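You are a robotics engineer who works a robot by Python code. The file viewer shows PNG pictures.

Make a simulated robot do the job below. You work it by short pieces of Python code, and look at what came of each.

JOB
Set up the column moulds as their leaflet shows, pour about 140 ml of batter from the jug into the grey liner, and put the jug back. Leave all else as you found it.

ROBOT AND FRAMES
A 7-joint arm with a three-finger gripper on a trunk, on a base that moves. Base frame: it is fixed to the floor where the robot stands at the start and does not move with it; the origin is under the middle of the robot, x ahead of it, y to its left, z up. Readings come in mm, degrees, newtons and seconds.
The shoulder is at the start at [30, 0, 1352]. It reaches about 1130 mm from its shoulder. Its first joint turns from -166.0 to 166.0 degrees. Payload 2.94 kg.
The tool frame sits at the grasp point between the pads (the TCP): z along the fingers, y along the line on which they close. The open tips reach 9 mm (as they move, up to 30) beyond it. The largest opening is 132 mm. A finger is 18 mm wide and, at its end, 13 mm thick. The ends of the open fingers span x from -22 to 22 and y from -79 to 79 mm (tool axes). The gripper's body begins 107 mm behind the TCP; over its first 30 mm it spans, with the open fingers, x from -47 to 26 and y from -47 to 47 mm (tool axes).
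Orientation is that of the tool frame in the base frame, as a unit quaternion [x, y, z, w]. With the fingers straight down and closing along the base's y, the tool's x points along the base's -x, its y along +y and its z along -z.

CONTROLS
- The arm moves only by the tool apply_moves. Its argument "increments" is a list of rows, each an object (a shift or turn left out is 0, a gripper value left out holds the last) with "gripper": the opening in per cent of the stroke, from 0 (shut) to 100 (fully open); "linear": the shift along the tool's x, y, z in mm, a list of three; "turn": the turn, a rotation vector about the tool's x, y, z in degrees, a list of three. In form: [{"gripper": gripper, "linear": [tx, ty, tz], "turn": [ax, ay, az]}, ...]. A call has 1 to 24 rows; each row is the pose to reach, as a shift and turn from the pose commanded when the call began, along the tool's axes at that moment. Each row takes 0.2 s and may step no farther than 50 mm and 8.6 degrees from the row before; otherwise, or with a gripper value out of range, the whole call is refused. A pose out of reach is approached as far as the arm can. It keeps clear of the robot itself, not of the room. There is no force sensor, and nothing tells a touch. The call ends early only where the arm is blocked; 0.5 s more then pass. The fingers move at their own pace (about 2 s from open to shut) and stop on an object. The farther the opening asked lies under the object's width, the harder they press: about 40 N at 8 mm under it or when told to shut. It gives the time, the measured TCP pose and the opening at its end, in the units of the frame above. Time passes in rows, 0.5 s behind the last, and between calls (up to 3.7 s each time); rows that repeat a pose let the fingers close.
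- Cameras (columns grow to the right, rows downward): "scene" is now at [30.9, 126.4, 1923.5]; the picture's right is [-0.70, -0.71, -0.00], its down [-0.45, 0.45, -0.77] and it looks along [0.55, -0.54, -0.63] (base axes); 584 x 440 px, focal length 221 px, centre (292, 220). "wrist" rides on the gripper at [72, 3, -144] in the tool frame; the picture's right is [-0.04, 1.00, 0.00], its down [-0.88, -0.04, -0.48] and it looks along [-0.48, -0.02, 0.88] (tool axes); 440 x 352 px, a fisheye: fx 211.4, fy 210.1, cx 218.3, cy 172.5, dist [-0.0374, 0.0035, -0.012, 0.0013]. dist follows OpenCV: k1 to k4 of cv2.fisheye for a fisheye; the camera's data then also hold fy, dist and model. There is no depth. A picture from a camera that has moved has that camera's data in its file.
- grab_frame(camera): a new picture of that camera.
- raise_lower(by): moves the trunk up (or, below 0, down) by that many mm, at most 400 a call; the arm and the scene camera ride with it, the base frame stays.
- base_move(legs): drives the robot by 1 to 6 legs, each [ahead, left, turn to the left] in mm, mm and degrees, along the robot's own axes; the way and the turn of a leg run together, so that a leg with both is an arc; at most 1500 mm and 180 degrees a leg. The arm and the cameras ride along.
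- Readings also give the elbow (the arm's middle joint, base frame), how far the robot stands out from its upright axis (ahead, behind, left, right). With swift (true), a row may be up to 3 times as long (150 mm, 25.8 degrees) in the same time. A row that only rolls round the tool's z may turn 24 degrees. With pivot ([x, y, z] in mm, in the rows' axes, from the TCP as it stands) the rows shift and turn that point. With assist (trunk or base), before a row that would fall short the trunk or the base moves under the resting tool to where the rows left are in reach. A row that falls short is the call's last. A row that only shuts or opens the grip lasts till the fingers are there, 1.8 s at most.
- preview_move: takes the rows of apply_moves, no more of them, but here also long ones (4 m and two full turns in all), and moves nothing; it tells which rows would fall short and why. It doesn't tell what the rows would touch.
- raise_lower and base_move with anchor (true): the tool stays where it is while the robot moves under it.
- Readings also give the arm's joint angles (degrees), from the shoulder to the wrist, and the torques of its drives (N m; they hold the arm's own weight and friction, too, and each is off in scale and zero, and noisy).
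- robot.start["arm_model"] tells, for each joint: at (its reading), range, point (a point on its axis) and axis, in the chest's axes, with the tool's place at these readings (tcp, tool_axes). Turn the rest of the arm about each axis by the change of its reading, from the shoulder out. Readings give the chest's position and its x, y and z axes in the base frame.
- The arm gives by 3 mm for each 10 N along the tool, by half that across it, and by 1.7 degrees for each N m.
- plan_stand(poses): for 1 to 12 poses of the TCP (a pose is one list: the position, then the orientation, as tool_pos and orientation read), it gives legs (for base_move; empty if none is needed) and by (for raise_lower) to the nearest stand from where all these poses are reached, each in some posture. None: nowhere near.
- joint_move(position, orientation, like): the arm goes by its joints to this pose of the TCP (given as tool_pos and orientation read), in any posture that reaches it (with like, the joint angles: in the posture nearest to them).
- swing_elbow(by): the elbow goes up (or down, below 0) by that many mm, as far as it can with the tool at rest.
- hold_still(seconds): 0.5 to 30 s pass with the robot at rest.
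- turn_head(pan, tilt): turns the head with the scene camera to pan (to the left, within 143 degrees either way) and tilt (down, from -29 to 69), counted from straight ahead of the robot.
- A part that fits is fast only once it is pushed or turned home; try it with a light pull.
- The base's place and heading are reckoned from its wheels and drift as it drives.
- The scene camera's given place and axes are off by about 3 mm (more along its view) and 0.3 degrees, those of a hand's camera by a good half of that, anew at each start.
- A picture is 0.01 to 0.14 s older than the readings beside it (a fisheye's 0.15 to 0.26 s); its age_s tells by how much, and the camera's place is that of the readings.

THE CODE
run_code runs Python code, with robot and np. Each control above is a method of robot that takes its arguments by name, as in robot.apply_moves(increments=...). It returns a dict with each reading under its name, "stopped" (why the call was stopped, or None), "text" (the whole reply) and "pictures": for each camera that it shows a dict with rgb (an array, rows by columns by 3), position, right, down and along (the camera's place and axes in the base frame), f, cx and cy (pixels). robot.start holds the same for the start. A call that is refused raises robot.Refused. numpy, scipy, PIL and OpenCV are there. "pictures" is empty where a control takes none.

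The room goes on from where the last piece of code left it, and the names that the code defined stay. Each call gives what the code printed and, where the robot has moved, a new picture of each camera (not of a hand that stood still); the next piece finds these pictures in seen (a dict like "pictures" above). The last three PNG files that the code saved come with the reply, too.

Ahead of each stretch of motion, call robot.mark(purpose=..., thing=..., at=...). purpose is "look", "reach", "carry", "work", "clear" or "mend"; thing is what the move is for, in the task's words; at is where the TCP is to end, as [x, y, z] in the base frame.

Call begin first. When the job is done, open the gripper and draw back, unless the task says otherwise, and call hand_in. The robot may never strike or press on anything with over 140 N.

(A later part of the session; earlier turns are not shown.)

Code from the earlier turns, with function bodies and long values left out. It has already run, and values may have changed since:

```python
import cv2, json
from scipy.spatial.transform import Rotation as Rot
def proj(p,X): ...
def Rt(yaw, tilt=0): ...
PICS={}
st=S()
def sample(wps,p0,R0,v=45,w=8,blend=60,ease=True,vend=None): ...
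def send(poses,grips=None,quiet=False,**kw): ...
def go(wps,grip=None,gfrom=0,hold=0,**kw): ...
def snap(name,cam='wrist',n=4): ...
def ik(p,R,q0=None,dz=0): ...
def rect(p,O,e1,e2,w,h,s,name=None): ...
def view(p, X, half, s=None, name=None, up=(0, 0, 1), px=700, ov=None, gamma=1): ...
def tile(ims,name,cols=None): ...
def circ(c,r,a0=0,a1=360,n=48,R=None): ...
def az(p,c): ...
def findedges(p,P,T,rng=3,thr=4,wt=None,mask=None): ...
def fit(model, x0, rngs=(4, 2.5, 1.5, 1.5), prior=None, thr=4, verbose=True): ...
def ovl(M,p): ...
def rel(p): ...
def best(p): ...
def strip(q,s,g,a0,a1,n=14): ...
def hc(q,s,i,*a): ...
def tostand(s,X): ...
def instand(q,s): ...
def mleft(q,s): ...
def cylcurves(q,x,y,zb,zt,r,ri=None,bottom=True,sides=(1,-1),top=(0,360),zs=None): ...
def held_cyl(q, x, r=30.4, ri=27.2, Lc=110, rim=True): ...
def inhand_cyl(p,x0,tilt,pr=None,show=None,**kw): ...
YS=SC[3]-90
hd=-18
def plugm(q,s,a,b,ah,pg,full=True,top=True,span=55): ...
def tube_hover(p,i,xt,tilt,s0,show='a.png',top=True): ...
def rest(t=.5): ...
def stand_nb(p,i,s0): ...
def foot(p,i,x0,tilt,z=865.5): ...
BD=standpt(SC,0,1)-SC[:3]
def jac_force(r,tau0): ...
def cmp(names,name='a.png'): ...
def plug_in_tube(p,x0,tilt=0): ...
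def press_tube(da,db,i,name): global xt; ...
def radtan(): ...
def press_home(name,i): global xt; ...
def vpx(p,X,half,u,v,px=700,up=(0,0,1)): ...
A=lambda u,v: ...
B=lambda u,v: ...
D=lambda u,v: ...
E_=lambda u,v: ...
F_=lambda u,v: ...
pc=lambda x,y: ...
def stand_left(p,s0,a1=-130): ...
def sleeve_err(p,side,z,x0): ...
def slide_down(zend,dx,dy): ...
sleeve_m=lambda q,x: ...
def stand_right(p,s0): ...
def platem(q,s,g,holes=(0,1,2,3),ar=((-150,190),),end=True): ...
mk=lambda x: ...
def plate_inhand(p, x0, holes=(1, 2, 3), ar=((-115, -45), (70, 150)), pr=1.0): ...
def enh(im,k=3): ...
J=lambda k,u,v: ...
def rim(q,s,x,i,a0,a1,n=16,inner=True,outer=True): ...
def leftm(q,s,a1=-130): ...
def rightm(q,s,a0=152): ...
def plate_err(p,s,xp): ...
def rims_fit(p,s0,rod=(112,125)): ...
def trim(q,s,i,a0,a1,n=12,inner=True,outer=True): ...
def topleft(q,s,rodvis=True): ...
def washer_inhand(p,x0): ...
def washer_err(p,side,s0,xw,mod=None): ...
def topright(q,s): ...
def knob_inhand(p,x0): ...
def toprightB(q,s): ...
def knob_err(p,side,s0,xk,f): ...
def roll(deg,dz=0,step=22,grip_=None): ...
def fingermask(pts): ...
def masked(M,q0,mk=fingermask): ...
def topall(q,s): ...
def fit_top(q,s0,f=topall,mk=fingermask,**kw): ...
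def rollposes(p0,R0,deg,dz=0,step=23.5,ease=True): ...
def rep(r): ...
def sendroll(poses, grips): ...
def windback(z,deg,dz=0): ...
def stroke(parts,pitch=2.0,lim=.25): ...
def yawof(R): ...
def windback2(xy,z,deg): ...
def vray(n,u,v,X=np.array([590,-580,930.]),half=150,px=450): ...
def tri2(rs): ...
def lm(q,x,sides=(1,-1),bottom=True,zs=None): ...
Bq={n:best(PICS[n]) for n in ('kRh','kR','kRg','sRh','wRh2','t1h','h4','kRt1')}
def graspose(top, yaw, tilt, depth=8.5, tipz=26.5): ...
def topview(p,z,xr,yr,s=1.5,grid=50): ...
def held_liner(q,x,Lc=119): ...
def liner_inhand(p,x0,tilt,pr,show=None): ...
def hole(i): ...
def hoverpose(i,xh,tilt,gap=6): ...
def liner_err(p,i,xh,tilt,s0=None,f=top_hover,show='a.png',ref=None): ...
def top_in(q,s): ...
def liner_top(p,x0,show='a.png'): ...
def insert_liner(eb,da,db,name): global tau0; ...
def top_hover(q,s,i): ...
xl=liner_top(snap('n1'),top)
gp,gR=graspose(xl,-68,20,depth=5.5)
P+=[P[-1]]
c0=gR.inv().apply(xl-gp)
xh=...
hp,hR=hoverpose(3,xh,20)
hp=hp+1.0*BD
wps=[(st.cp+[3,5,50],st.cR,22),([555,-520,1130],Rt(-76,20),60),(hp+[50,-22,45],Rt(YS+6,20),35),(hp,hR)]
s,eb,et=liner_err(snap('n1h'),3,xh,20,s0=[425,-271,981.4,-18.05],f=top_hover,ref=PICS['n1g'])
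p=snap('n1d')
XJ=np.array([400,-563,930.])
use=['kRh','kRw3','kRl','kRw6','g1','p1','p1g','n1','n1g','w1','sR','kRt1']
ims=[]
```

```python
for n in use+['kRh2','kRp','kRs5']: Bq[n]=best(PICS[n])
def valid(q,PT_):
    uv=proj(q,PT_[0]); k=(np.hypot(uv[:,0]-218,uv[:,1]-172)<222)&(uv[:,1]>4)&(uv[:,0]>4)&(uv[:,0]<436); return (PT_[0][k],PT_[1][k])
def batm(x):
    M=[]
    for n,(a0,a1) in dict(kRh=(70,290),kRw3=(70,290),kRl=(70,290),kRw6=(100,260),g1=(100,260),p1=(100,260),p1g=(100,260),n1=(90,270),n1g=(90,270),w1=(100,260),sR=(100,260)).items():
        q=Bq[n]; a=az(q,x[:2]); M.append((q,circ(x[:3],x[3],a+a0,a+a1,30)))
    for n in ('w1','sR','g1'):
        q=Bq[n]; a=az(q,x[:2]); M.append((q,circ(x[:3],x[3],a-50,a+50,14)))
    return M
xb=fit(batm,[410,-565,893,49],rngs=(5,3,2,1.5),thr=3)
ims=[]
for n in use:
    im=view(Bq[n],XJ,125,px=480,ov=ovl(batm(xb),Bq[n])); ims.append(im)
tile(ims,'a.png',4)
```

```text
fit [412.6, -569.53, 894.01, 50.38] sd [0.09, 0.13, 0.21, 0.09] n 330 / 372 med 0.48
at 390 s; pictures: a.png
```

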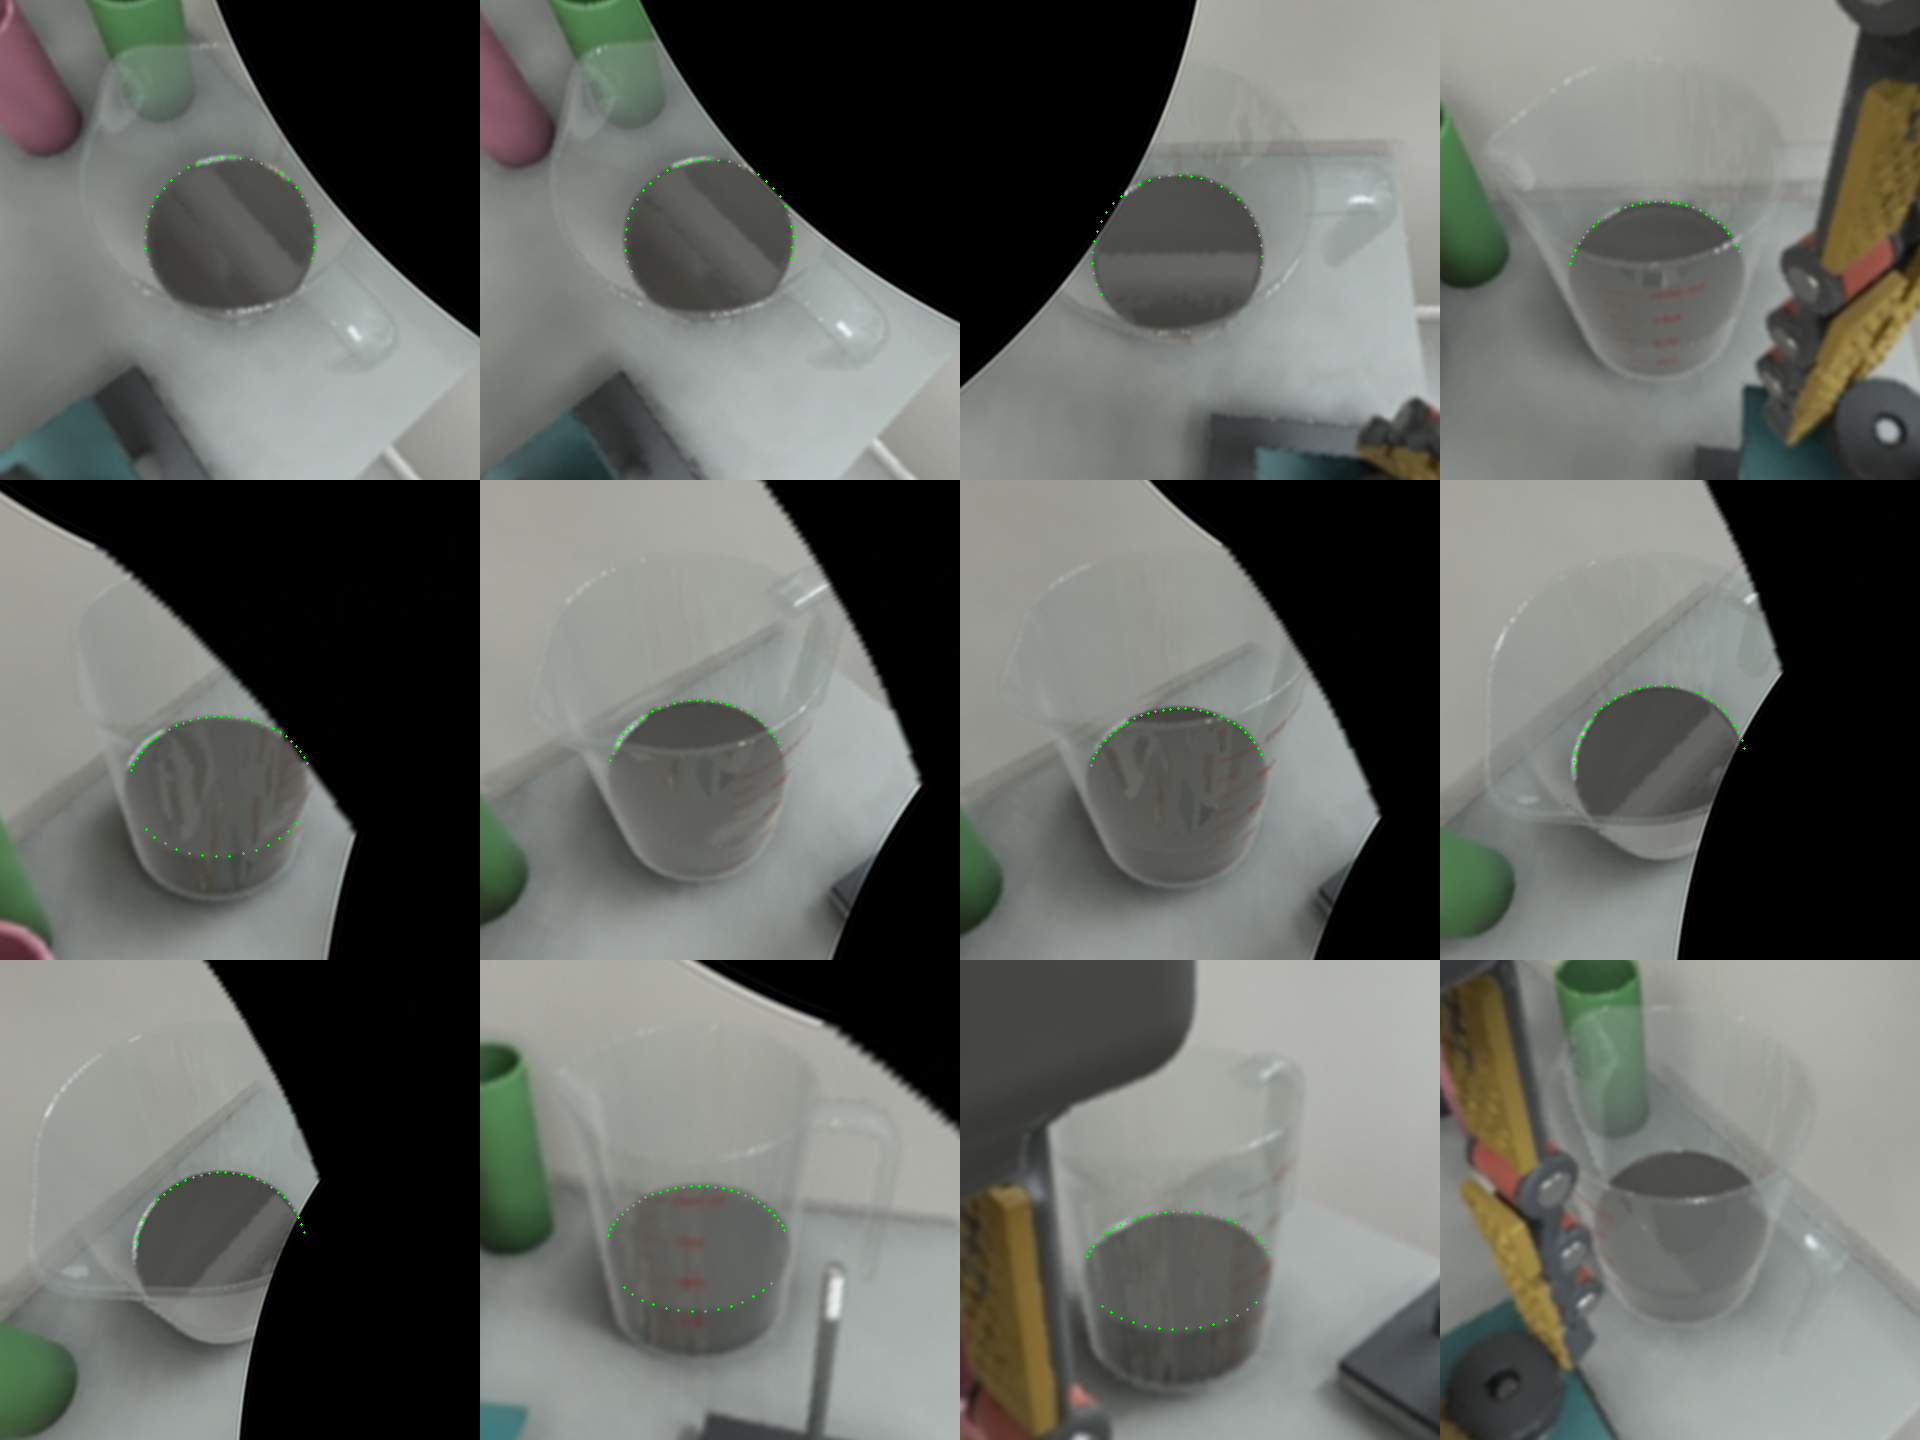

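```python
def rimcurve(x,n=90):
    # x: cx,cy,zt,rt,heading,tip distance,tip radius ; teardrop outline (points, tangents), jug axes
    cx,cy,zt,rt,h,L,rc=x[:7]; d=L-rc; al=np.arccos((rt-rc)/d)
    P=[];T=[]
    for a in np.linspace(al,2*np.pi-al,n): P.append([rt*np.cos(a),rt*np.sin(a)]); T.append([-np.sin(a),np.cos(a)])
    A=np.array([rt*np.cos(al),-rt*np.sin(al)]); B=np.array([d+rc*np.cos(al),-rc*np.sin(al)])
    for t in np.linspace(0,1,12)[1:-1]: P.append(A+(B-A)*t); T.append((B-A)/np.linalg.norm(B-A))
    for a in np.linspace(-al,al,9): P.append([d+rc*np.cos(a),rc*np.sin(a)]); T.append([-np.sin(a),np.cos(a)])
    A=A*[1,-1];B=B*[1,-1]
    for t in np.linspace(0,1,12)[1:-1]: P.append(B+(A-B)*t); T.append((A-B)/np.linalg.norm(B-A))
    R=Rot.from_euler('z',h,degrees=True); P=np.c_[np.array(P),np.zeros(len(P))]; T=np.c_[np.array(T),np.zeros(len(T))]
    return R.apply(P)+[cx,cy,zt],R.apply(T)
xr=np.array([412.6,-569.5,1002,59,-7,68,12])
def tv(n,z,x,s=3.6,h=110,ov=None):
    im=np.ascontiguousarray(enh(rect(Bq[n],np.array([412.6,-569.5,z]),np.array([0,-1.,0]),np.array([1.,0,0]),(-85,85),(-h,85),s),2.5))
    for P in ov:
        o=np.array(Bq[n]['position']); Y=o+(P-o)*((z-o[2])/(P[:,2]-o[2]))[:,None]
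        for y in Y: cv2.circle(im,(int(round((-569.5-y[1]+85)*s)),int(round((85-(y[0]-412.6))*s))),1,(0,255,0),-1)
    cv2.putText(im,n,(3,15),0,.5,(0,0,255),1); return im
tile([tv(n,xr[2],xr,ov=[rimcurve(xr)[0][::2]]) for n in ('kRh','kRl','kRw6','p1','n1','w1')],'a.png',3)
```

```text
at 390 s; pictures: a.png
```

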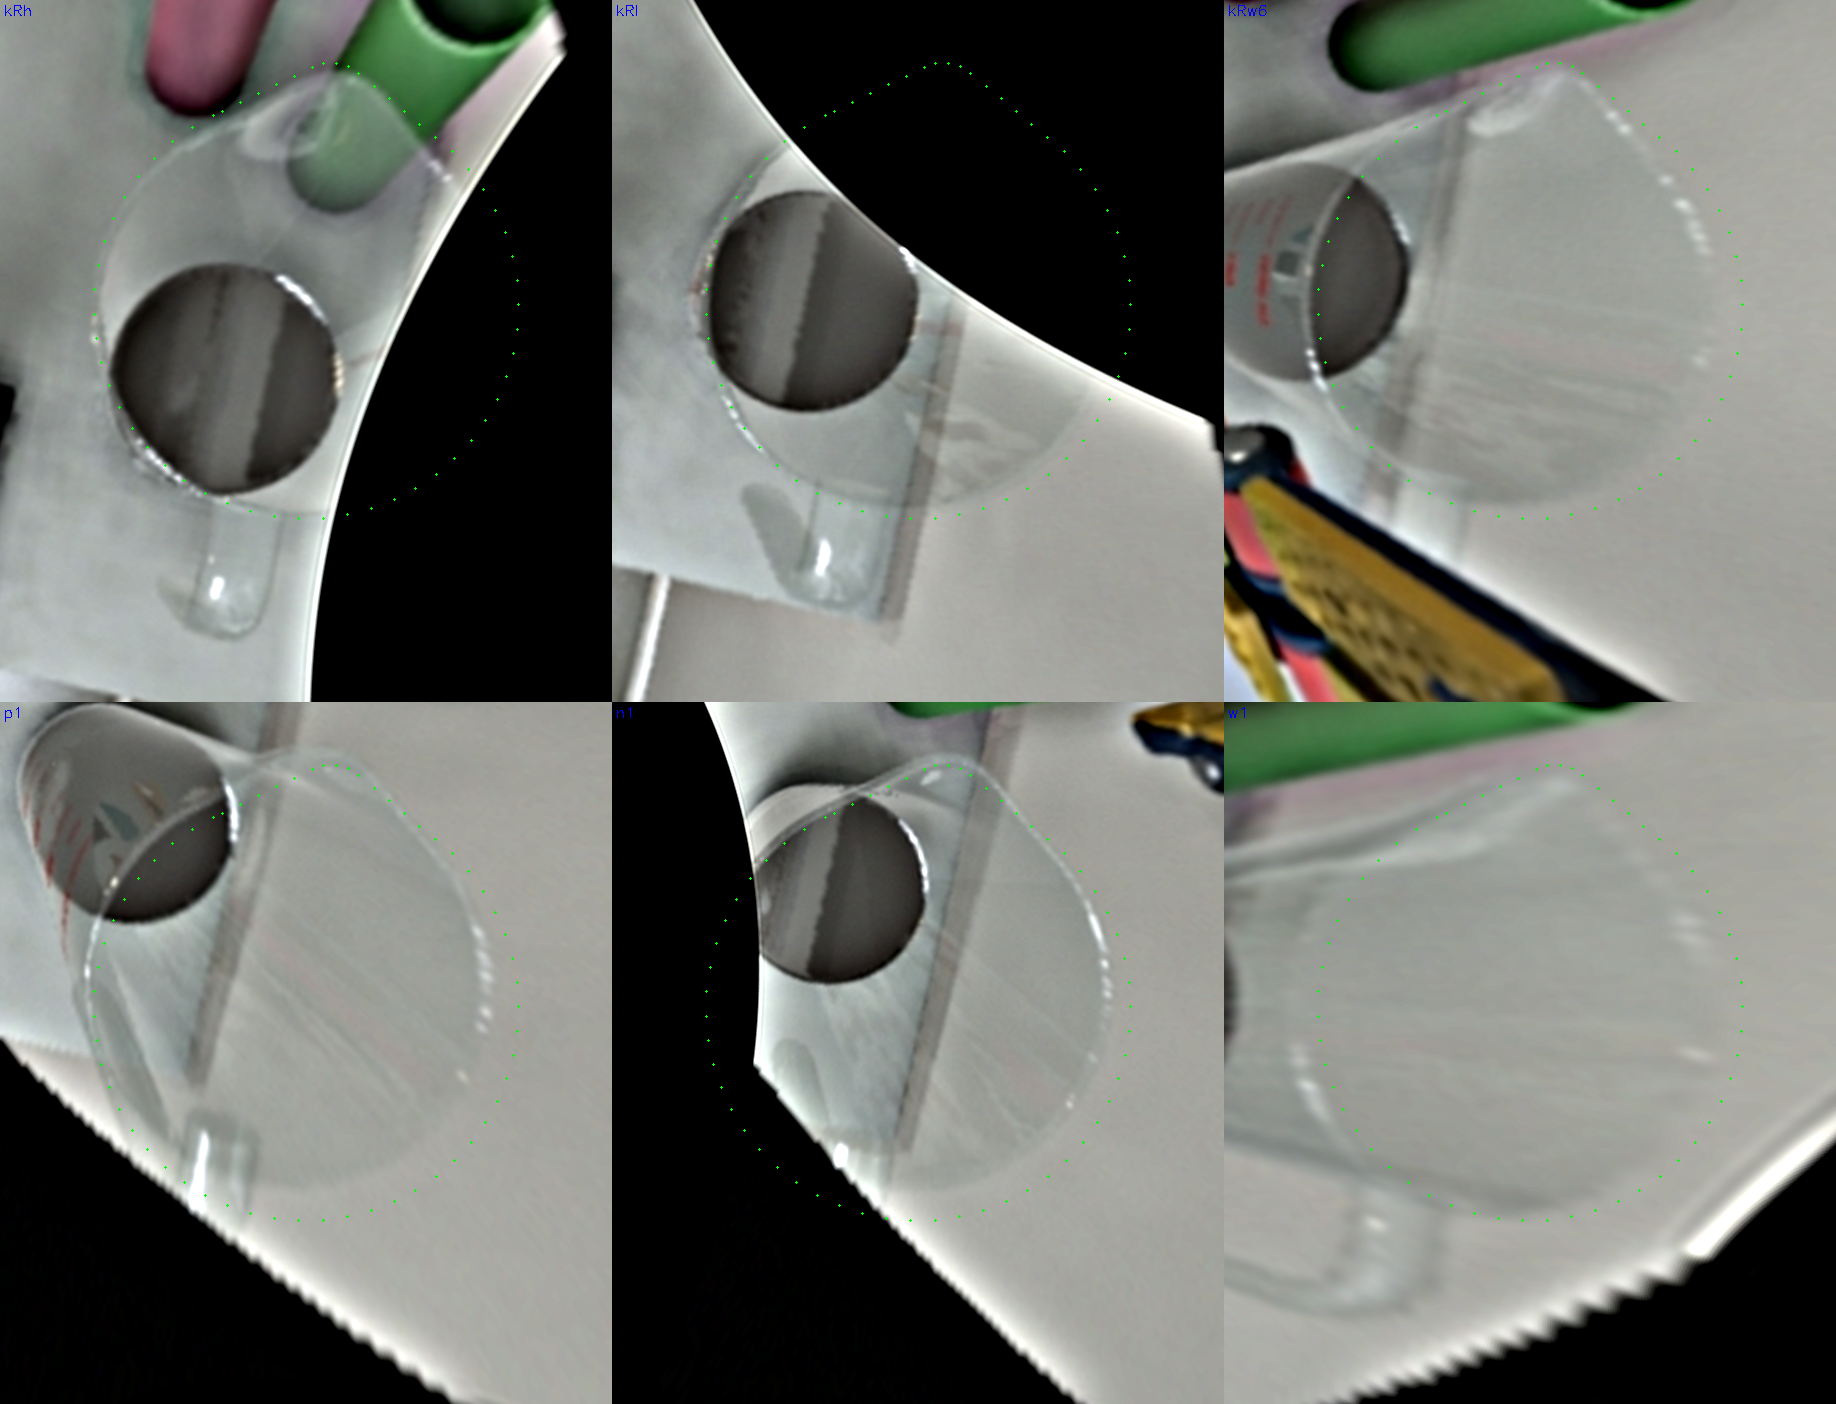

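```python
names_=('kRh','kRl','kRw6','p1','p1g','n1','n1g','w1')
x0=np.array([412.6,-569.5,997,58.3,-7,69,12])
def okpts(q,P):
    uv=proj(q,P); return (np.hypot(uv[:,0]-218,uv[:,1]-172)<218)&(uv[:,1]>5)&(uv[:,0]>5)&(uv[:,0]<435)
KM={}
for n in names_:
    q=Bq[n]; P,T=rimcurve(x0); k=okpts(q,P)
    # drop what lies in front of the batter
    o=np.array(q['position']); Y=o+(P-o)*((xb[2]-o[2])/(P[:,2]-o[2]))[:,None]; k&=np.linalg.norm(Y[:,:2]-xb[:2],axis=1)>58
    Y=o+(P-o)*((860-o[2])/(P[:,2]-o[2]))[:,None]; k&=np.linalg.norm(Y[:,:2]-xb[:2],axis=1)>55
    KM[n]=k
def rimm(x):
    P,T=rimcurve(x); return [(Bq[n],(P[KM[n]],T[KM[n]])) for n in names_]
xr=fit(rimm,x0,rngs=(2.5,2,1.5),thr=1.2,prior=lambda x:[(x[0]-412.6)/.3,(x[1]+569.5)/.3,(x[6]-12)/2])
tile([tv(n,xr[2],xr,ov=[rimcurve(xr)[0][::2]]) for n in ('kRh','kRl','kRw6','p1','n1','w1')],'a.png',3)
```

```text
fit [412.68, -569.43, 995.42, 58.49, -9.52, 71.14, 16.53] sd [0.07, 0.11, 0.12, 0.06, 0.17, 0.14, 0.61] n 458 / 619 med 0.49
at 390 s; pictures: a.png
```

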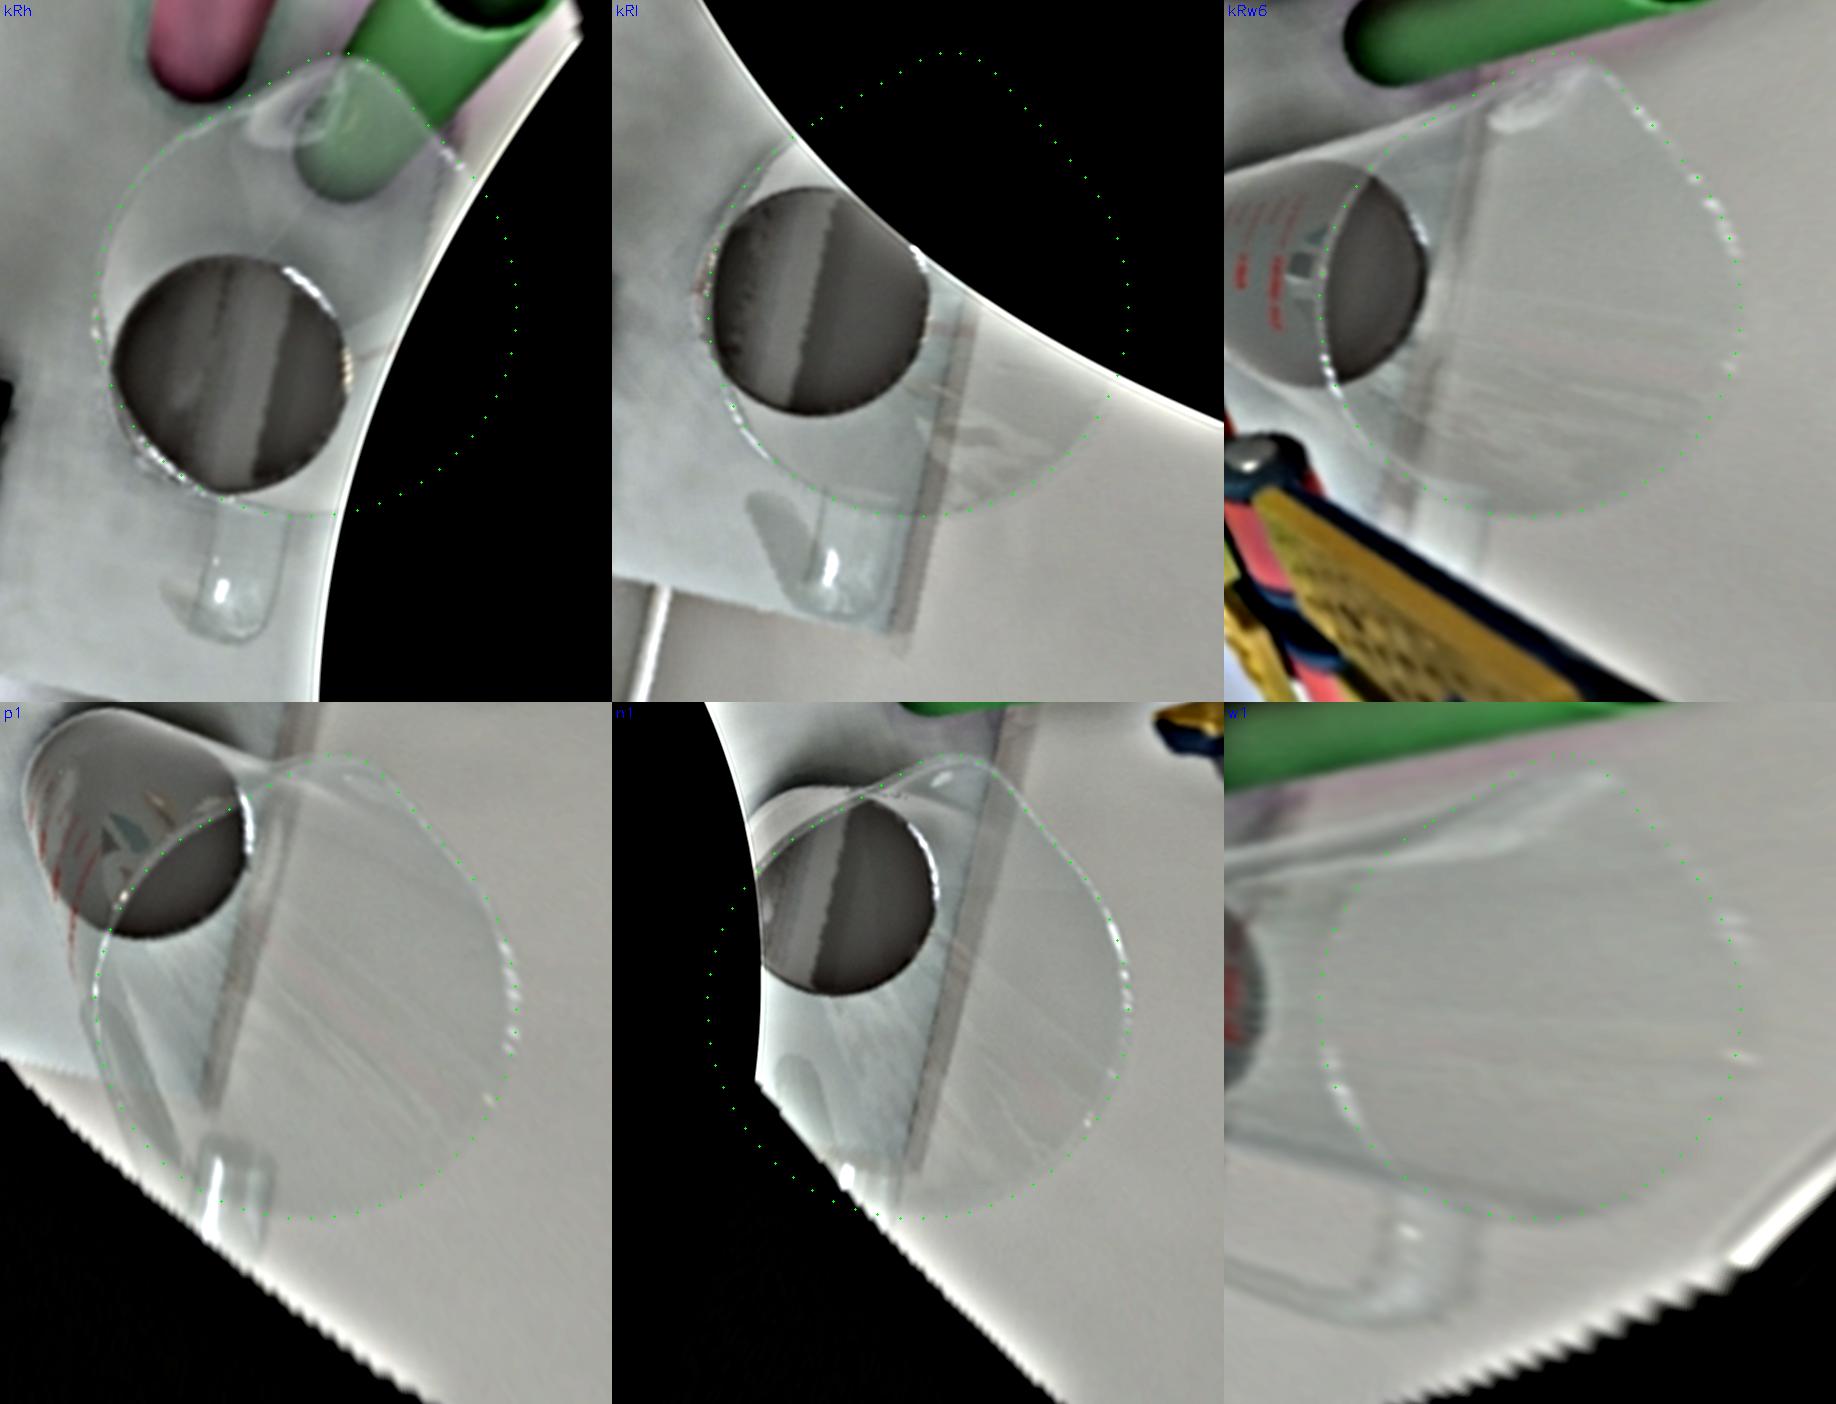

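```python
JC=np.array([412.65,-569.5,849.]); JH=-9.5; JU=np.array([np.cos(np.radians(JH)),np.sin(np.radians(JH)),0]); JVv=np.array([-JU[1],JU[0],0])
def side(n,s=3.6,k=2.5):
    q=Bq.setdefault(n,best(PICS[n]))
    im=np.ascontiguousarray(enh(rect(q,JC,-JU,np.array([0,0,1.]),(-90,120),(-40,190),s),k))
    for u in range(-80,121,20):
        for z in range(0,181,20): cv2.drawMarker(im,(int((u+90)*s),int((190-z)*s)),(255,0,0) if (u and z) else (0,0,255),cv2.MARKER_CROSS,4,1)
    cv2.putText(im,n,(3,15),0,.5,(0,0,255),1); return im
tile([side(n) for n in ('w1','kRw6','n1d','y1d')],'a.png',2)
c=[]
for n,p in PICS.items():
    if 'dist' not in p: continue
    d=np.array(p['position'])-XJ; L=np.linalg.norm(d); uv=proj(p,XJ[None])[0]
    if np.hypot(uv[0]-218,uv[1]-172)<190 and 30<uv[1]<340 and (uv[1]<235 or uv[0]<45 or uv[0]>400) and not (170<uv[0]<270 and uv[1]>120): c.append((round(L),n,round(np.degrees(np.arcsin(d[2]/L))),round(np.degrees(np.arctan2(d[1],d[0]))),np.round(uv).tolist()))
c.sort(); print(c[:70])
```

```text
[(242, 'p1g', 47, 37, [62.0, 86.0]), (249, 'kRs3', 73, 80, [266.0, 32.0]), (249, 'kRs4', 74, 79, [265.0, 32.0]), (250, 'kRs5', 73, 78, [268.0, 34.0]), (251, 'kRs2', 73, 78, [269.0, 34.0]), (251, 'kRs6', 71, 74, [285.0, 44.0]), (252, 'kRl', 73, 77, [272.0, 35.0]), (253, 'kRh3', 73, 126, [171.0, 31.0]), (253, 'kRp', 73, 77, [272.0, 36.0]), (253, 'kRt2', 73, 77, [273.0, 36.0]), (253, 'kRw1', 74, 127, [170.0, 32.0]), (262, 'kRh2', 74, 127, [172.0, 34.0]), (264, 'p1', 52, 38, [80.0, 78.0]), (270, 'sRrel', 44, 91, [276.0, 229.0]), (271, 'kRh', 75, 128, [173.0, 36.0]), (271, 'sRd', 44, 92, [279.0, 227.0]), (286, 'kRw6', 56, 77, [317.0, 149.0]), (296, 'kRt1', 55, 126, [131.0, 165.0]), (298, 'wRh4', 49, 91, [271.0, 211.0]), (298, 'wRrel', 49, 92, [271.0, 211.0]), (429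, 'w1', 40, 86, [43.0, 133.0]), (1217, 'y1g', 8, 64, [75.0, 52.0])]
at 390 s; pictures: a.png
```

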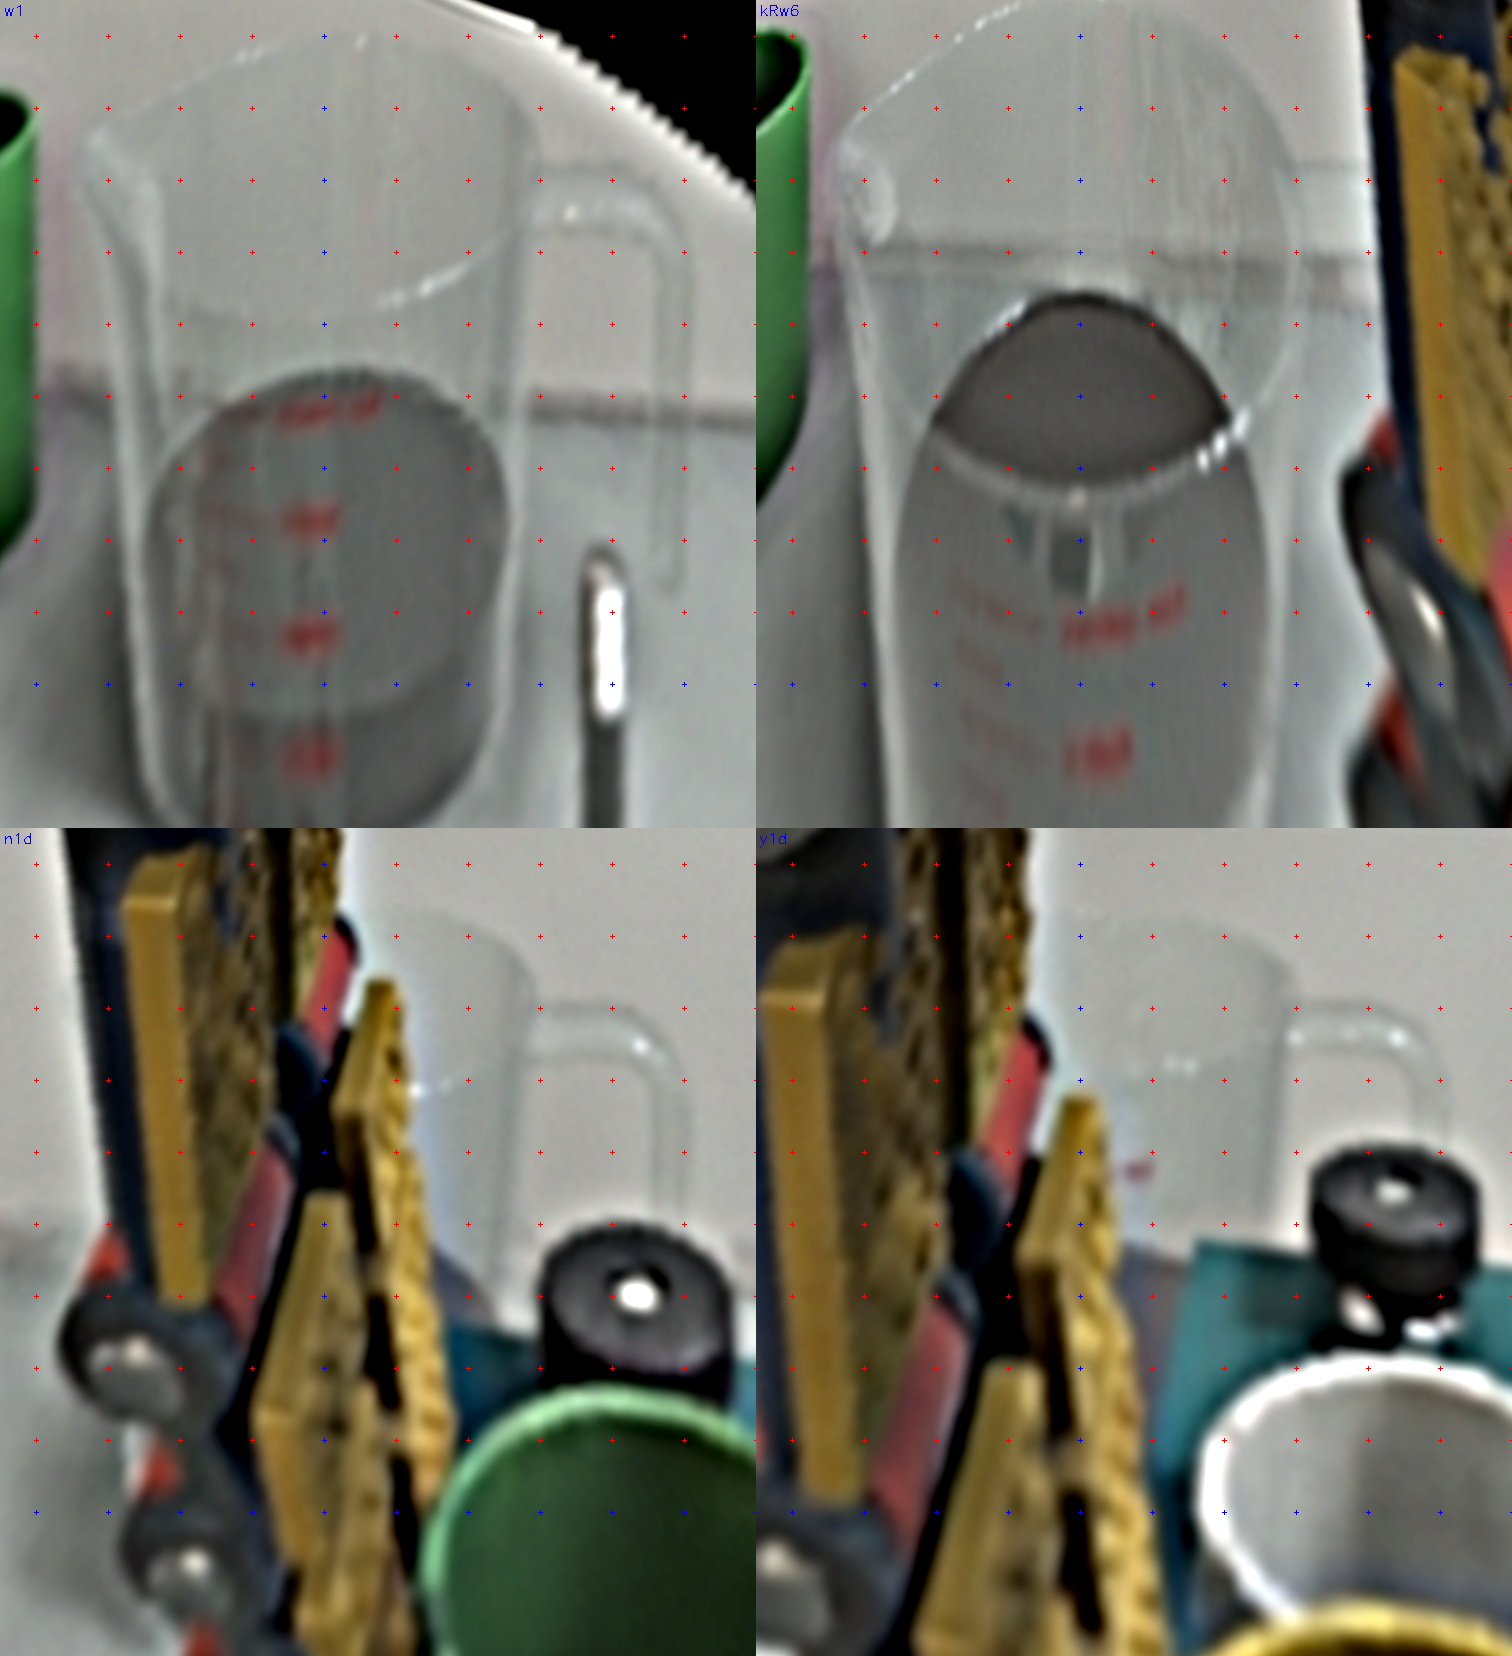

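```python
def oncone(q,Y,r0=49.7,k=.06):
    o=np.array(q['position']); d=(Y-o)/np.linalg.norm(Y-o); t=np.linspace(0,600,12001); P=o+t[:,None]*d
    f=np.linalg.norm(P[:,:2]-JC[:2],axis=1)-(r0+k*(P[:,2]-849)); i=np.argmax(f<0); return P[i]
def Vup(z,r0=47.7,k=.06,zb=2.5): return np.pi*((r0+k*z)**3-(r0+k*zb)**3)/(3*k)/1000
for n,marks in (('w1',[(250,308,760),(500,310,637),(750,310,521),(1000,302,415)]),('kRw6',[(750,1098-756,755),(1000,1100-756,628)])):
    for V,u,v in marks:
        Y=JC-JU*(u/3.6-90)+[0,0,190-v/3.6]; z=oncone(Bq[n],Y)[2]-849; print(n,V,round(z,1),round(Vup(z)))
print('batter',Vup(45))
# outer wall and base
def jugm(x):
    M=[]
    for n in ('w1','sR','g1','p1','p1g','kRw6'):
        q=Bq[n]; a=az(q,JC[:2]); M.append((q,circ(JC+[0,0,x[1]],x[0],a-55,a+55,16)))
    return M
xo=fit(jugm,[48.5,1.5],rngs=(2,1.5),thr=2,prior=lambda x:[(x[1]-1.5)/.5])
# inside of a liner
ims=[]
for n,i in (('p1h',0),('y1h',1),('n1h',2),('p1d',0),('y1d',1),('n1d',2)):
    q=rel(PICS[n]); c=hole(i)+[0,0,24.5+(PICS[n]['cp'][2]-PICS[n]['tp'][2])]
    m=lambda x:[(q,circ(x[:3],22.2,0,360,36)),(q,circ(x[:3],25.6,hd-160,hd-20,16))]
    best_=None
    for dx in (-2,0,2):
      for dy in (-2,0,2):
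        x=fit(m,c+[dx,dy,0],rngs=(2,1.5,1.2),prior=lambda x:[(x[2]-c[2])/.7],verbose=False); sc=sum(findedges(mm[0],*mm[1],rng=.6,thr=4)[2].sum() for mm in m(x))
        if best_ is None or sc>best_[0]: best_=(sc,x)
    x=best_[1]; a=az(q,x[:2]); 
    ov=[circ(x-[0,0,118],r,a+90,a+270,14)[0] for r in (17,22.2)]
    print(n,x.round(1),np.linalg.norm(np.array(q['position'])[:2]-x[:2]).round(),(q['position'][2]-x[2]).round())
    ims.append(view(q,x-[0,0,40],32,ov=ov+[circ(x,22.2,n=20)[0]],up=(1,0,0),px=600,gamma=.55))
tile(ims,'a.png',3)
```

```text
w1 250 37.9 266
w1 500 68.6 516
w1 750 97.2 765
w1 1000 123.2 1006
kRw6 750 93.8 735
kRw6 1000 120.1 977
batter 322.2859961401481
fit [46.65, 2.54] sd [0.2, 0.39] n 82 / 96 med 0.25
p1h [ 459.2 -167.4 1016.5] 38.0 234.0
y1h [ 436.6 -235.7 1016.5] 49.0 226.0
n1h [ 415.3 -309.  1015.1] 50.0 226.0
p1d [ 459.5 -167.6 1010. ] 38.0 131.0
y1d [ 434.8 -236.9 1010.2] 53.0 124.0
n1d [ 414.3 -307.3 1009.6] 48.0 122.0
at 390 s; pictures: a.png
```

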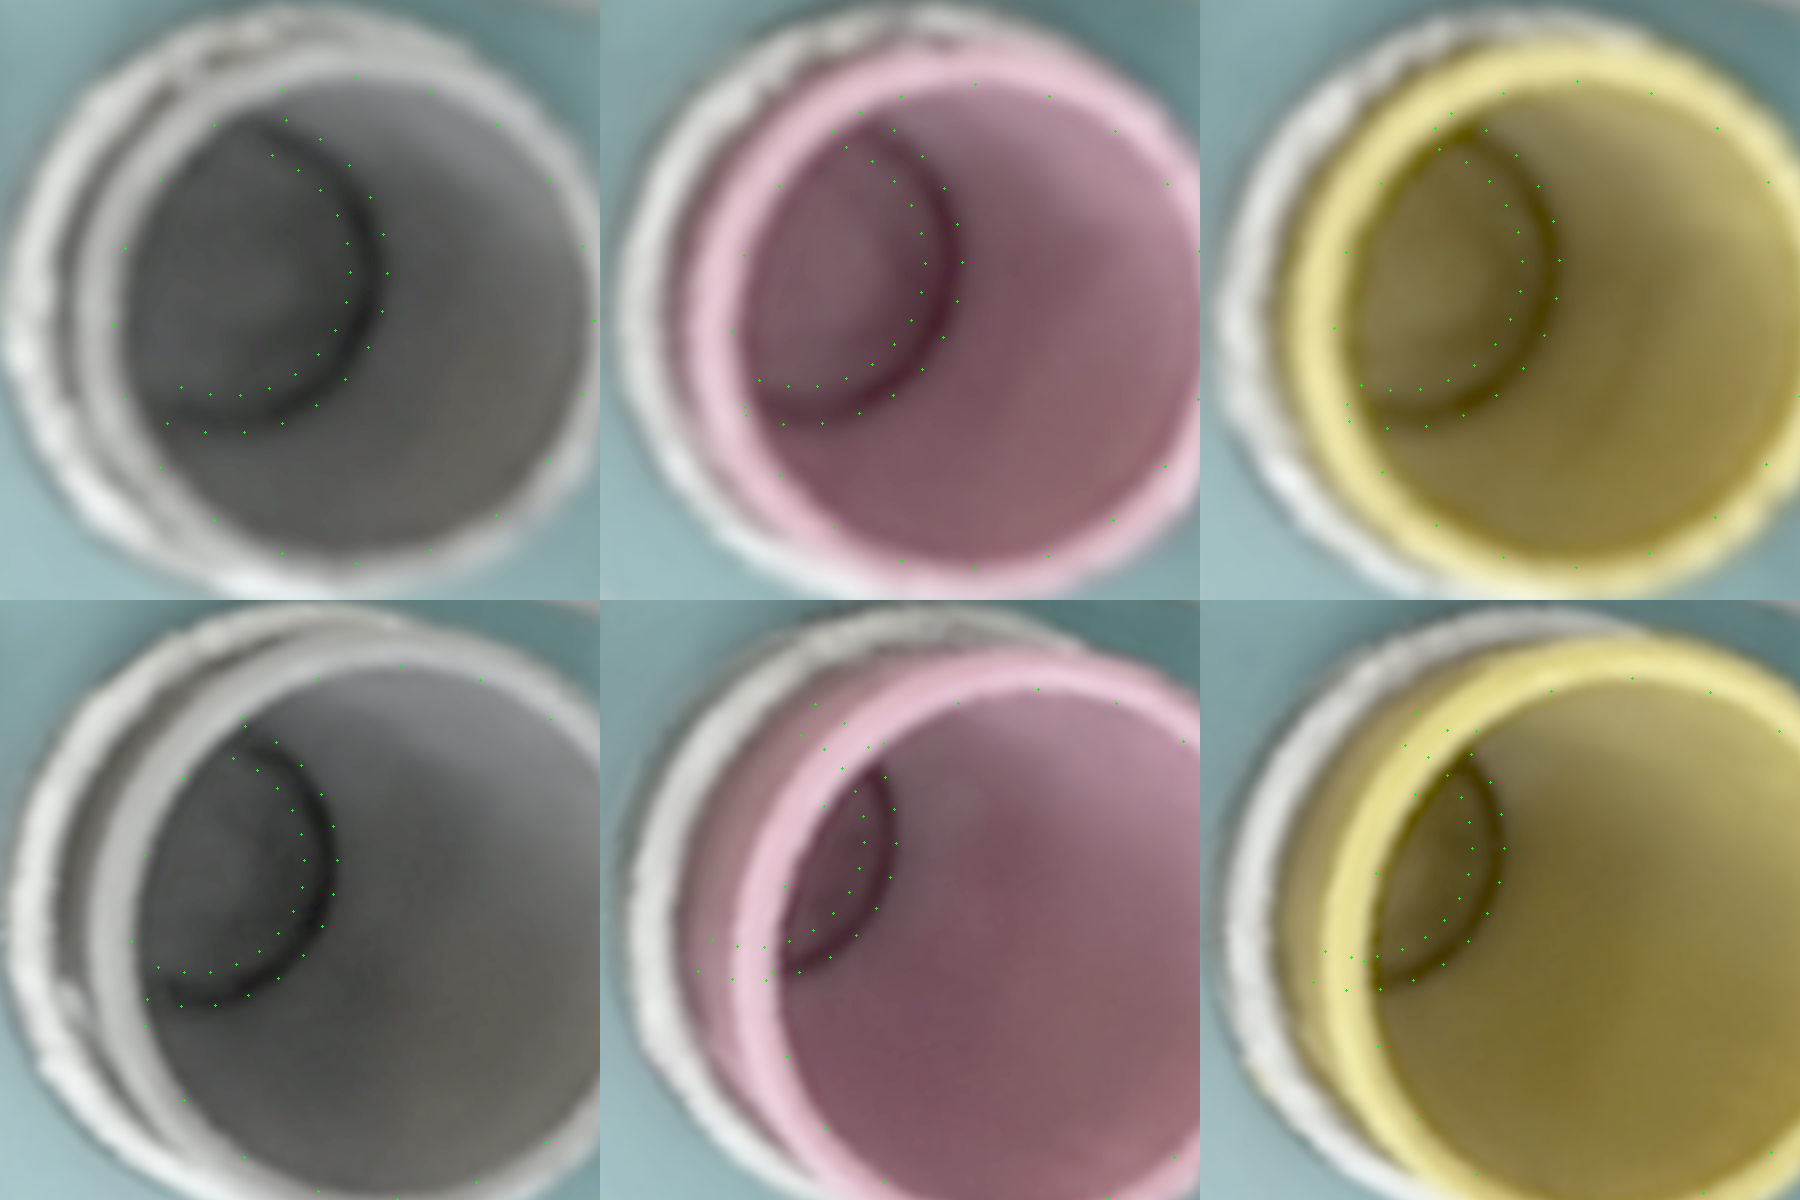

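```python
g_=np.mgrid[-60:75:1.,-60:60.5:1.,3:146.4:1.].reshape(3,-1).T+[.5,0,0]
def inside(P):
    r=47.7+.06*P[:,2]; ext=np.clip((P[:,2]-112)/34.4,0,1)*12.6; rc=14.5; d=r+ext-rc
    al=np.arccos(np.clip((r-rc)/np.maximum(d,1e-6),-1,1)); x,y=P[:,0],abs(P[:,1])
    k=(np.hypot(x,y)<r)|(np.hypot(x-d,y)<rc)
    k|=(x*np.cos(al)+y*np.sin(al)<r)&(x>r*np.cos(al))&(x<d+rc*np.cos(al))
    return k
JV_=g_[inside(g_)]; LIP=np.array([69.1,0,146.4])
def Vtilt(th,head=0):
    t=np.radians(th); z=lambda P:-P[...,0]*np.sin(t)+P[...,2]*np.cos(t)
    crest=max(z(LIP),z(np.array([47.7+.06*112,0,112])))
    return (z(JV_)<crest+head).sum()/1000
for th in range(52,74,2): print(th,round(Vtilt(th)),round(Vtilt(th,2)))
# grasp: the jug's frame in the tool frame
PITCH=10; WG=70
def jugR(h,th): return Rot.from_euler('z',h,degrees=True)*Rot.from_euler('y',th,degrees=True)
GH=-11.5
RG=Rt(GH,90-PITCH)*Rot.from_euler('z',3.4,degrees=True)
JCc=JC+[2.6,2,0.5]
pG=JCc+[0,0,WG]-RG.apply([0,0,9.]); print(pG,RG.apply([1,0,0]))
RJ0=jugR(JH,0); TJ_R=RG.inv()*RJ0; TJ_p=RG.inv().apply(JCc-pG)
def toolfor(lip,h,th):
    Rj=jugR(h,th); R=Rj*TJ_R.inv(); return np.array(lip)-Rj.apply(LIP)-R.apply(TJ_p),R
GL=np.array([459,-166.5,1015.5])
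q0=np.array(st.r['joint angles'])
for nm,(p_,R_) in dict(pre=(pG-RG.apply([0,0,150]),RG),grasp=(pG,RG),lift=(pG+[-30,10,180],RG)).items():
    q0,e=ik(p_,R_,[80,40,35,80,70,70,-10]); print(nm,p_.round(),q0.round(),round(e,1))
for h in (-9.5,0,8):
  q1=q0
  for th in (20,40,50,57,62,68):
    u=jugR(h,0).apply([1,0,0]); p_,R_=toolfor(GL-9*u+[0,0,12],h,th); q1,e=ik(p_,R_,q1); print(h,th,p_.round(),q1.round(),round(e,1),(p_-R_.apply([0,0,268])).round())
```

```text
52 450 478
54 401 429
56 354 380
58 308 333
60 264 289
62 223 246
64 185 206
66 149 169
68 123 142
70 104 121
72 86 103
[ 406.6 -565.7  921.1] [-0.2  0.1 -1. ]
pre [ 262. -536.  947.] [  92.   59.   24.   57.   81.   85. -136.] 0.0
grasp [ 407. -566.  921.] [  81.   63.   23.   54.   90.   77. -136.] 0.0
lift [ 377. -556. 1101.] [  83.   43.   26.   62.   86.   79. -127.] 0.0
-9.5 20 [ 353. -148.  984.] [  89.    1.   50.  119.   84.   61. -166.] 0.0 [ 125. -101. 1118.]
-9.5 40 [ 344. -147. 1020.] [  80.  -19.   50.  119.   66.   44. -134.] 0.0 [ 176. -109. 1225.]
-9.5 50 [ 344. -147. 1039.] [  73.  -24.   49.  117.   49.   39. -112.] 0.0 [ 214. -116. 1271.]
-9.5 57 [ 346. -147. 1052.] [ 68. -26.  48. 115.  36.  38. -95.] 0.0 [ 245. -121. 1299.]
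-9.5 62 [ 349. -148. 1061.] [ 64. -27.  48. 114.  26.  39. -83.] 0.0 [ 269. -125. 1316.]
-9.5 68 [ 353. -148. 1072.] [ 60. -26.  47. 111.  15.  42. -70.] 0.0 [ 300. -130. 1334.]
0 20 [ 351. -166.  984.] [  88.    6.   47.  112.   73.   63. -161.] 0.0 [ 119. -157. 1118.]
0 40 [ 342. -166. 1020.] [  81.  -12.   48.  113.   58.   49. -136.] 0.0 [ 170. -157. 1225.]
0 50 [ 343. -166. 1039.] [  75.  -18.   47.  112.   46.   44. -118.] 0.0 [ 209. -157. 1271.]
0 57 [ 345. -166. 1052.] [  70.  -20.   47.  111.   35.   43. -104.] 0.0 [ 240. -157. 1299.]
0 62 [ 347. -166. 1061.] [ 66. -21.  46. 110.  26.  43. -94.] 0.0 [ 265. -157. 1316.]
0 68 [ 351. -166. 1072.] [ 61. -22.  46. 108.  16.  44. -82.] 0.0 [ 296. -157. 1334.]
8 20 [ 352. -181.  984.] [  87.   11.   45.  106.   66.   67. -158.] 0.0 [ 121. -204. 1118.]
8 40 [ 343. -182. 1020.] [  80.   -6.   45.  108.   53.   53. -137.] 0.0 [ 172. -197. 1225.]
8 50 [ 344. -182. 1039.] [  75.  -12.   45.  108.   42.   48. -123.] 0.0 [ 210. -192. 1271.]
8 57 [ 346. -182. 1052.] [  70.  -16.   45.  107.   33.   46. -111.] 0.0 [ 241. -188. 1299.]
8 62 [ 348. -182. 1061.] [  67.  -17.   45.  107.   26.   46. -102.] 0.0 [ 265. -184. 1316.]
8 68 [ 352. -181. 1072.] [ 62. -18.  44. 106.  17.  46. -91.] 0.0 [ 296. -180. 1334.]
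at 390 s; pictures: none, as the robot has not moved
```

```python
RG=Rt(GH+180,-(90-PITCH))*Rot.from_euler('z',3.4,degrees=True)
pG=JCc+[0,0,WG]-RG.apply([0,0,9.]); print(pG,RG.as_matrix().round(3))
TJ_R=RG.inv()*RJ0; TJ_p=RG.inv().apply(JCc-pG)
zt=RG.apply([0,0,1.])
pre=pG-105*zt
R_mid1=Rt(-125,8); R_mid2=Rt(-178,-52)
wps=[(np.r_[st.cp[:2],1082],st.cR,20),([300,-430,1110],R_mid1,60),([235,-505,1030],R_mid2,50),(pG-160*zt+[0,0,8],RG,30),(pre,RG)]
# gripper outline for a clearance check (tool frame)
def gpts(w):
    tip=30-(72.4-np.sqrt(72.4**2-(w/2-15)**2)); P=[]
    for sy,xs in ((1,22),(-1,9)):
        for x in (-xs,xs):
            P+=[[x,sy*w/2,tip],[x,sy*(w/2+13),tip],[x,sy*(w/2+20),tip-25],[x,sy*(w/2+25),tip-66],[x,sy*w/2,tip-66]]
    for z in (-107,-137): P+=[[x,y,z] for x in (-47,26) for y in (-47,47)]
    P+=[[x,y,z] for x in (45,100) for y in (-30,30) for z in (-120,-175)]
    P+=[[55*np.cos(a),55*np.sin(a),z] for a in np.arange(0,6.28,.5) for z in (-180,-230,-290)]
    return np.array(P,float)
WN=np.array([np.sin(np.radians(11.7)),np.cos(np.radians(11.7)),0]); SS=[424.5,-271.3,981,-18]
def clear(p_,R_,w,extra=None):
    P=R_.apply(gpts(w) if extra is None else np.r_[gpts(w),extra])+p_
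    wall=((P-[450,-682,0])@WN).min()
    S=np.array([tostand(SS,x) for x in P]); box=lambda lo_,hi_:np.linalg.norm(np.maximum(0,np.maximum(np.array(lo_)-S,S-np.array(hi_))),axis=1).min()
    stand=min(box([-190,-40,-132],[190,40,0]),box([-137,-26,0],[137,26,35]),box([-187,-16,0],[187,16,24]),box([-202,-56,-132],[202,56,-110]))
    return round(wall),round(stand),round(P[:,2].min()-849)
q1=np.array(st.r['joint angles'])
for w_ in sample(wps,st.cp,st.cR)+[(pG-d*zt,RG) for d in (70,35,0)]:
    q1,e=ik(*w_,q1); print(w_[0].round(),q1.round(),round(e,1),clear(*w_,122))
```

```text
[ 406.6 -565.7  921.1] [[ 0.2 -0.2  1. ]
 [-0.1 -1.  -0.2]
 [ 1.  -0.1 -0.2]]
[ 392. -373. 1045.] [ 52.   6.  37.  88. -23.  36.  60.] 0.0 (257, 36, 175)
[ 382. -379. 1084.] [ 54.   4.  36.  86. -19.  41.  56.] 0.0 (247, 56, 215)
[ 348. -401. 1095.] [ 59.   7.  34.  81. -13.  47.  53.] 0.0 (213, 62, 228)
[ 322. -417. 1100.] [63. 11. 32. 77. -7. 52. 50.] 0.0 (185, 74, 234)
[ 306. -430. 1098.] [67. 14. 31. 74. -1. 56. 49.] 0.0 (164, 81, 231)
[ 295. -440. 1093.] [70. 18. 30. 71.  5. 60. 48.] 0.0 (143, 83, 225)
[ 285. -449. 1087.] [73. 21. 29. 68. 11. 63. 47.] 0.0 (123, 86, 216)
[ 277. -457. 1080.] [76. 24. 28. 66. 17. 66. 47.] 0.0 (102, 91, 208)
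[ 270. -465. 1073.] [78. 27. 27. 64. 22. 68. 47.] 0.0 (82, 97, 199)
[ 263. -472. 1065.] [81. 30. 26. 62. 28. 71. 48.] 0.0 (65, 105, 191)
[ 257. -480. 1057.] [83. 33. 25. 61. 33. 73. 49.] 0.0 (49, 101, 184)
[ 251. -487. 1048.] [85. 36. 25. 59. 38. 75. 50.] 0.0 (38, 96, 176)
[ 247. -495. 1039.] [87. 39. 25. 59. 44. 77. 51.] 0.0 (30, 90, 168)
[ 243. -502. 1028.] [89. 42. 24. 58. 50. 79. 51.] 0.0 (27, 85, 156)
[ 242. -509. 1015.] [91. 46. 24. 58. 56. 80. 51.] 0.0 (26, 78, 141)
[ 242. -517. 1000.] [92. 49. 24. 58. 63. 81. 49.] 0.0 (27, 68, 125)
[ 246. -524.  983.] [93. 52. 24. 58. 70. 82. 47.] 0.0 (23, 59, 107)
[ 256. -532.  963.] [93. 57. 24. 57. 77. 84. 45.] 0.0 (19, 49, 86)
[ 291. -542.  944.] [90. 60. 24. 57. 83. 83. 44.] 0.0 (17, 34, 65)
[ 305. -545.  939.] [89. 60. 24. 57. 83. 83. 43.] 0.0 (17, 29, 60)
[ 339. -552.  933.] [86. 61. 24. 56. 86. 81. 43.] 0.0 (17, 24, 54)
[ 373. -559.  927.] [83. 62. 23. 55. 88. 79. 44.] 0.0 (18, 20, 48)
[ 407. -566.  921.] [81. 63. 23. 54. 90. 77. 44.] 0.0 (18, 16, 42)
at 390 s; pictures: none, as the robot has not moved
```

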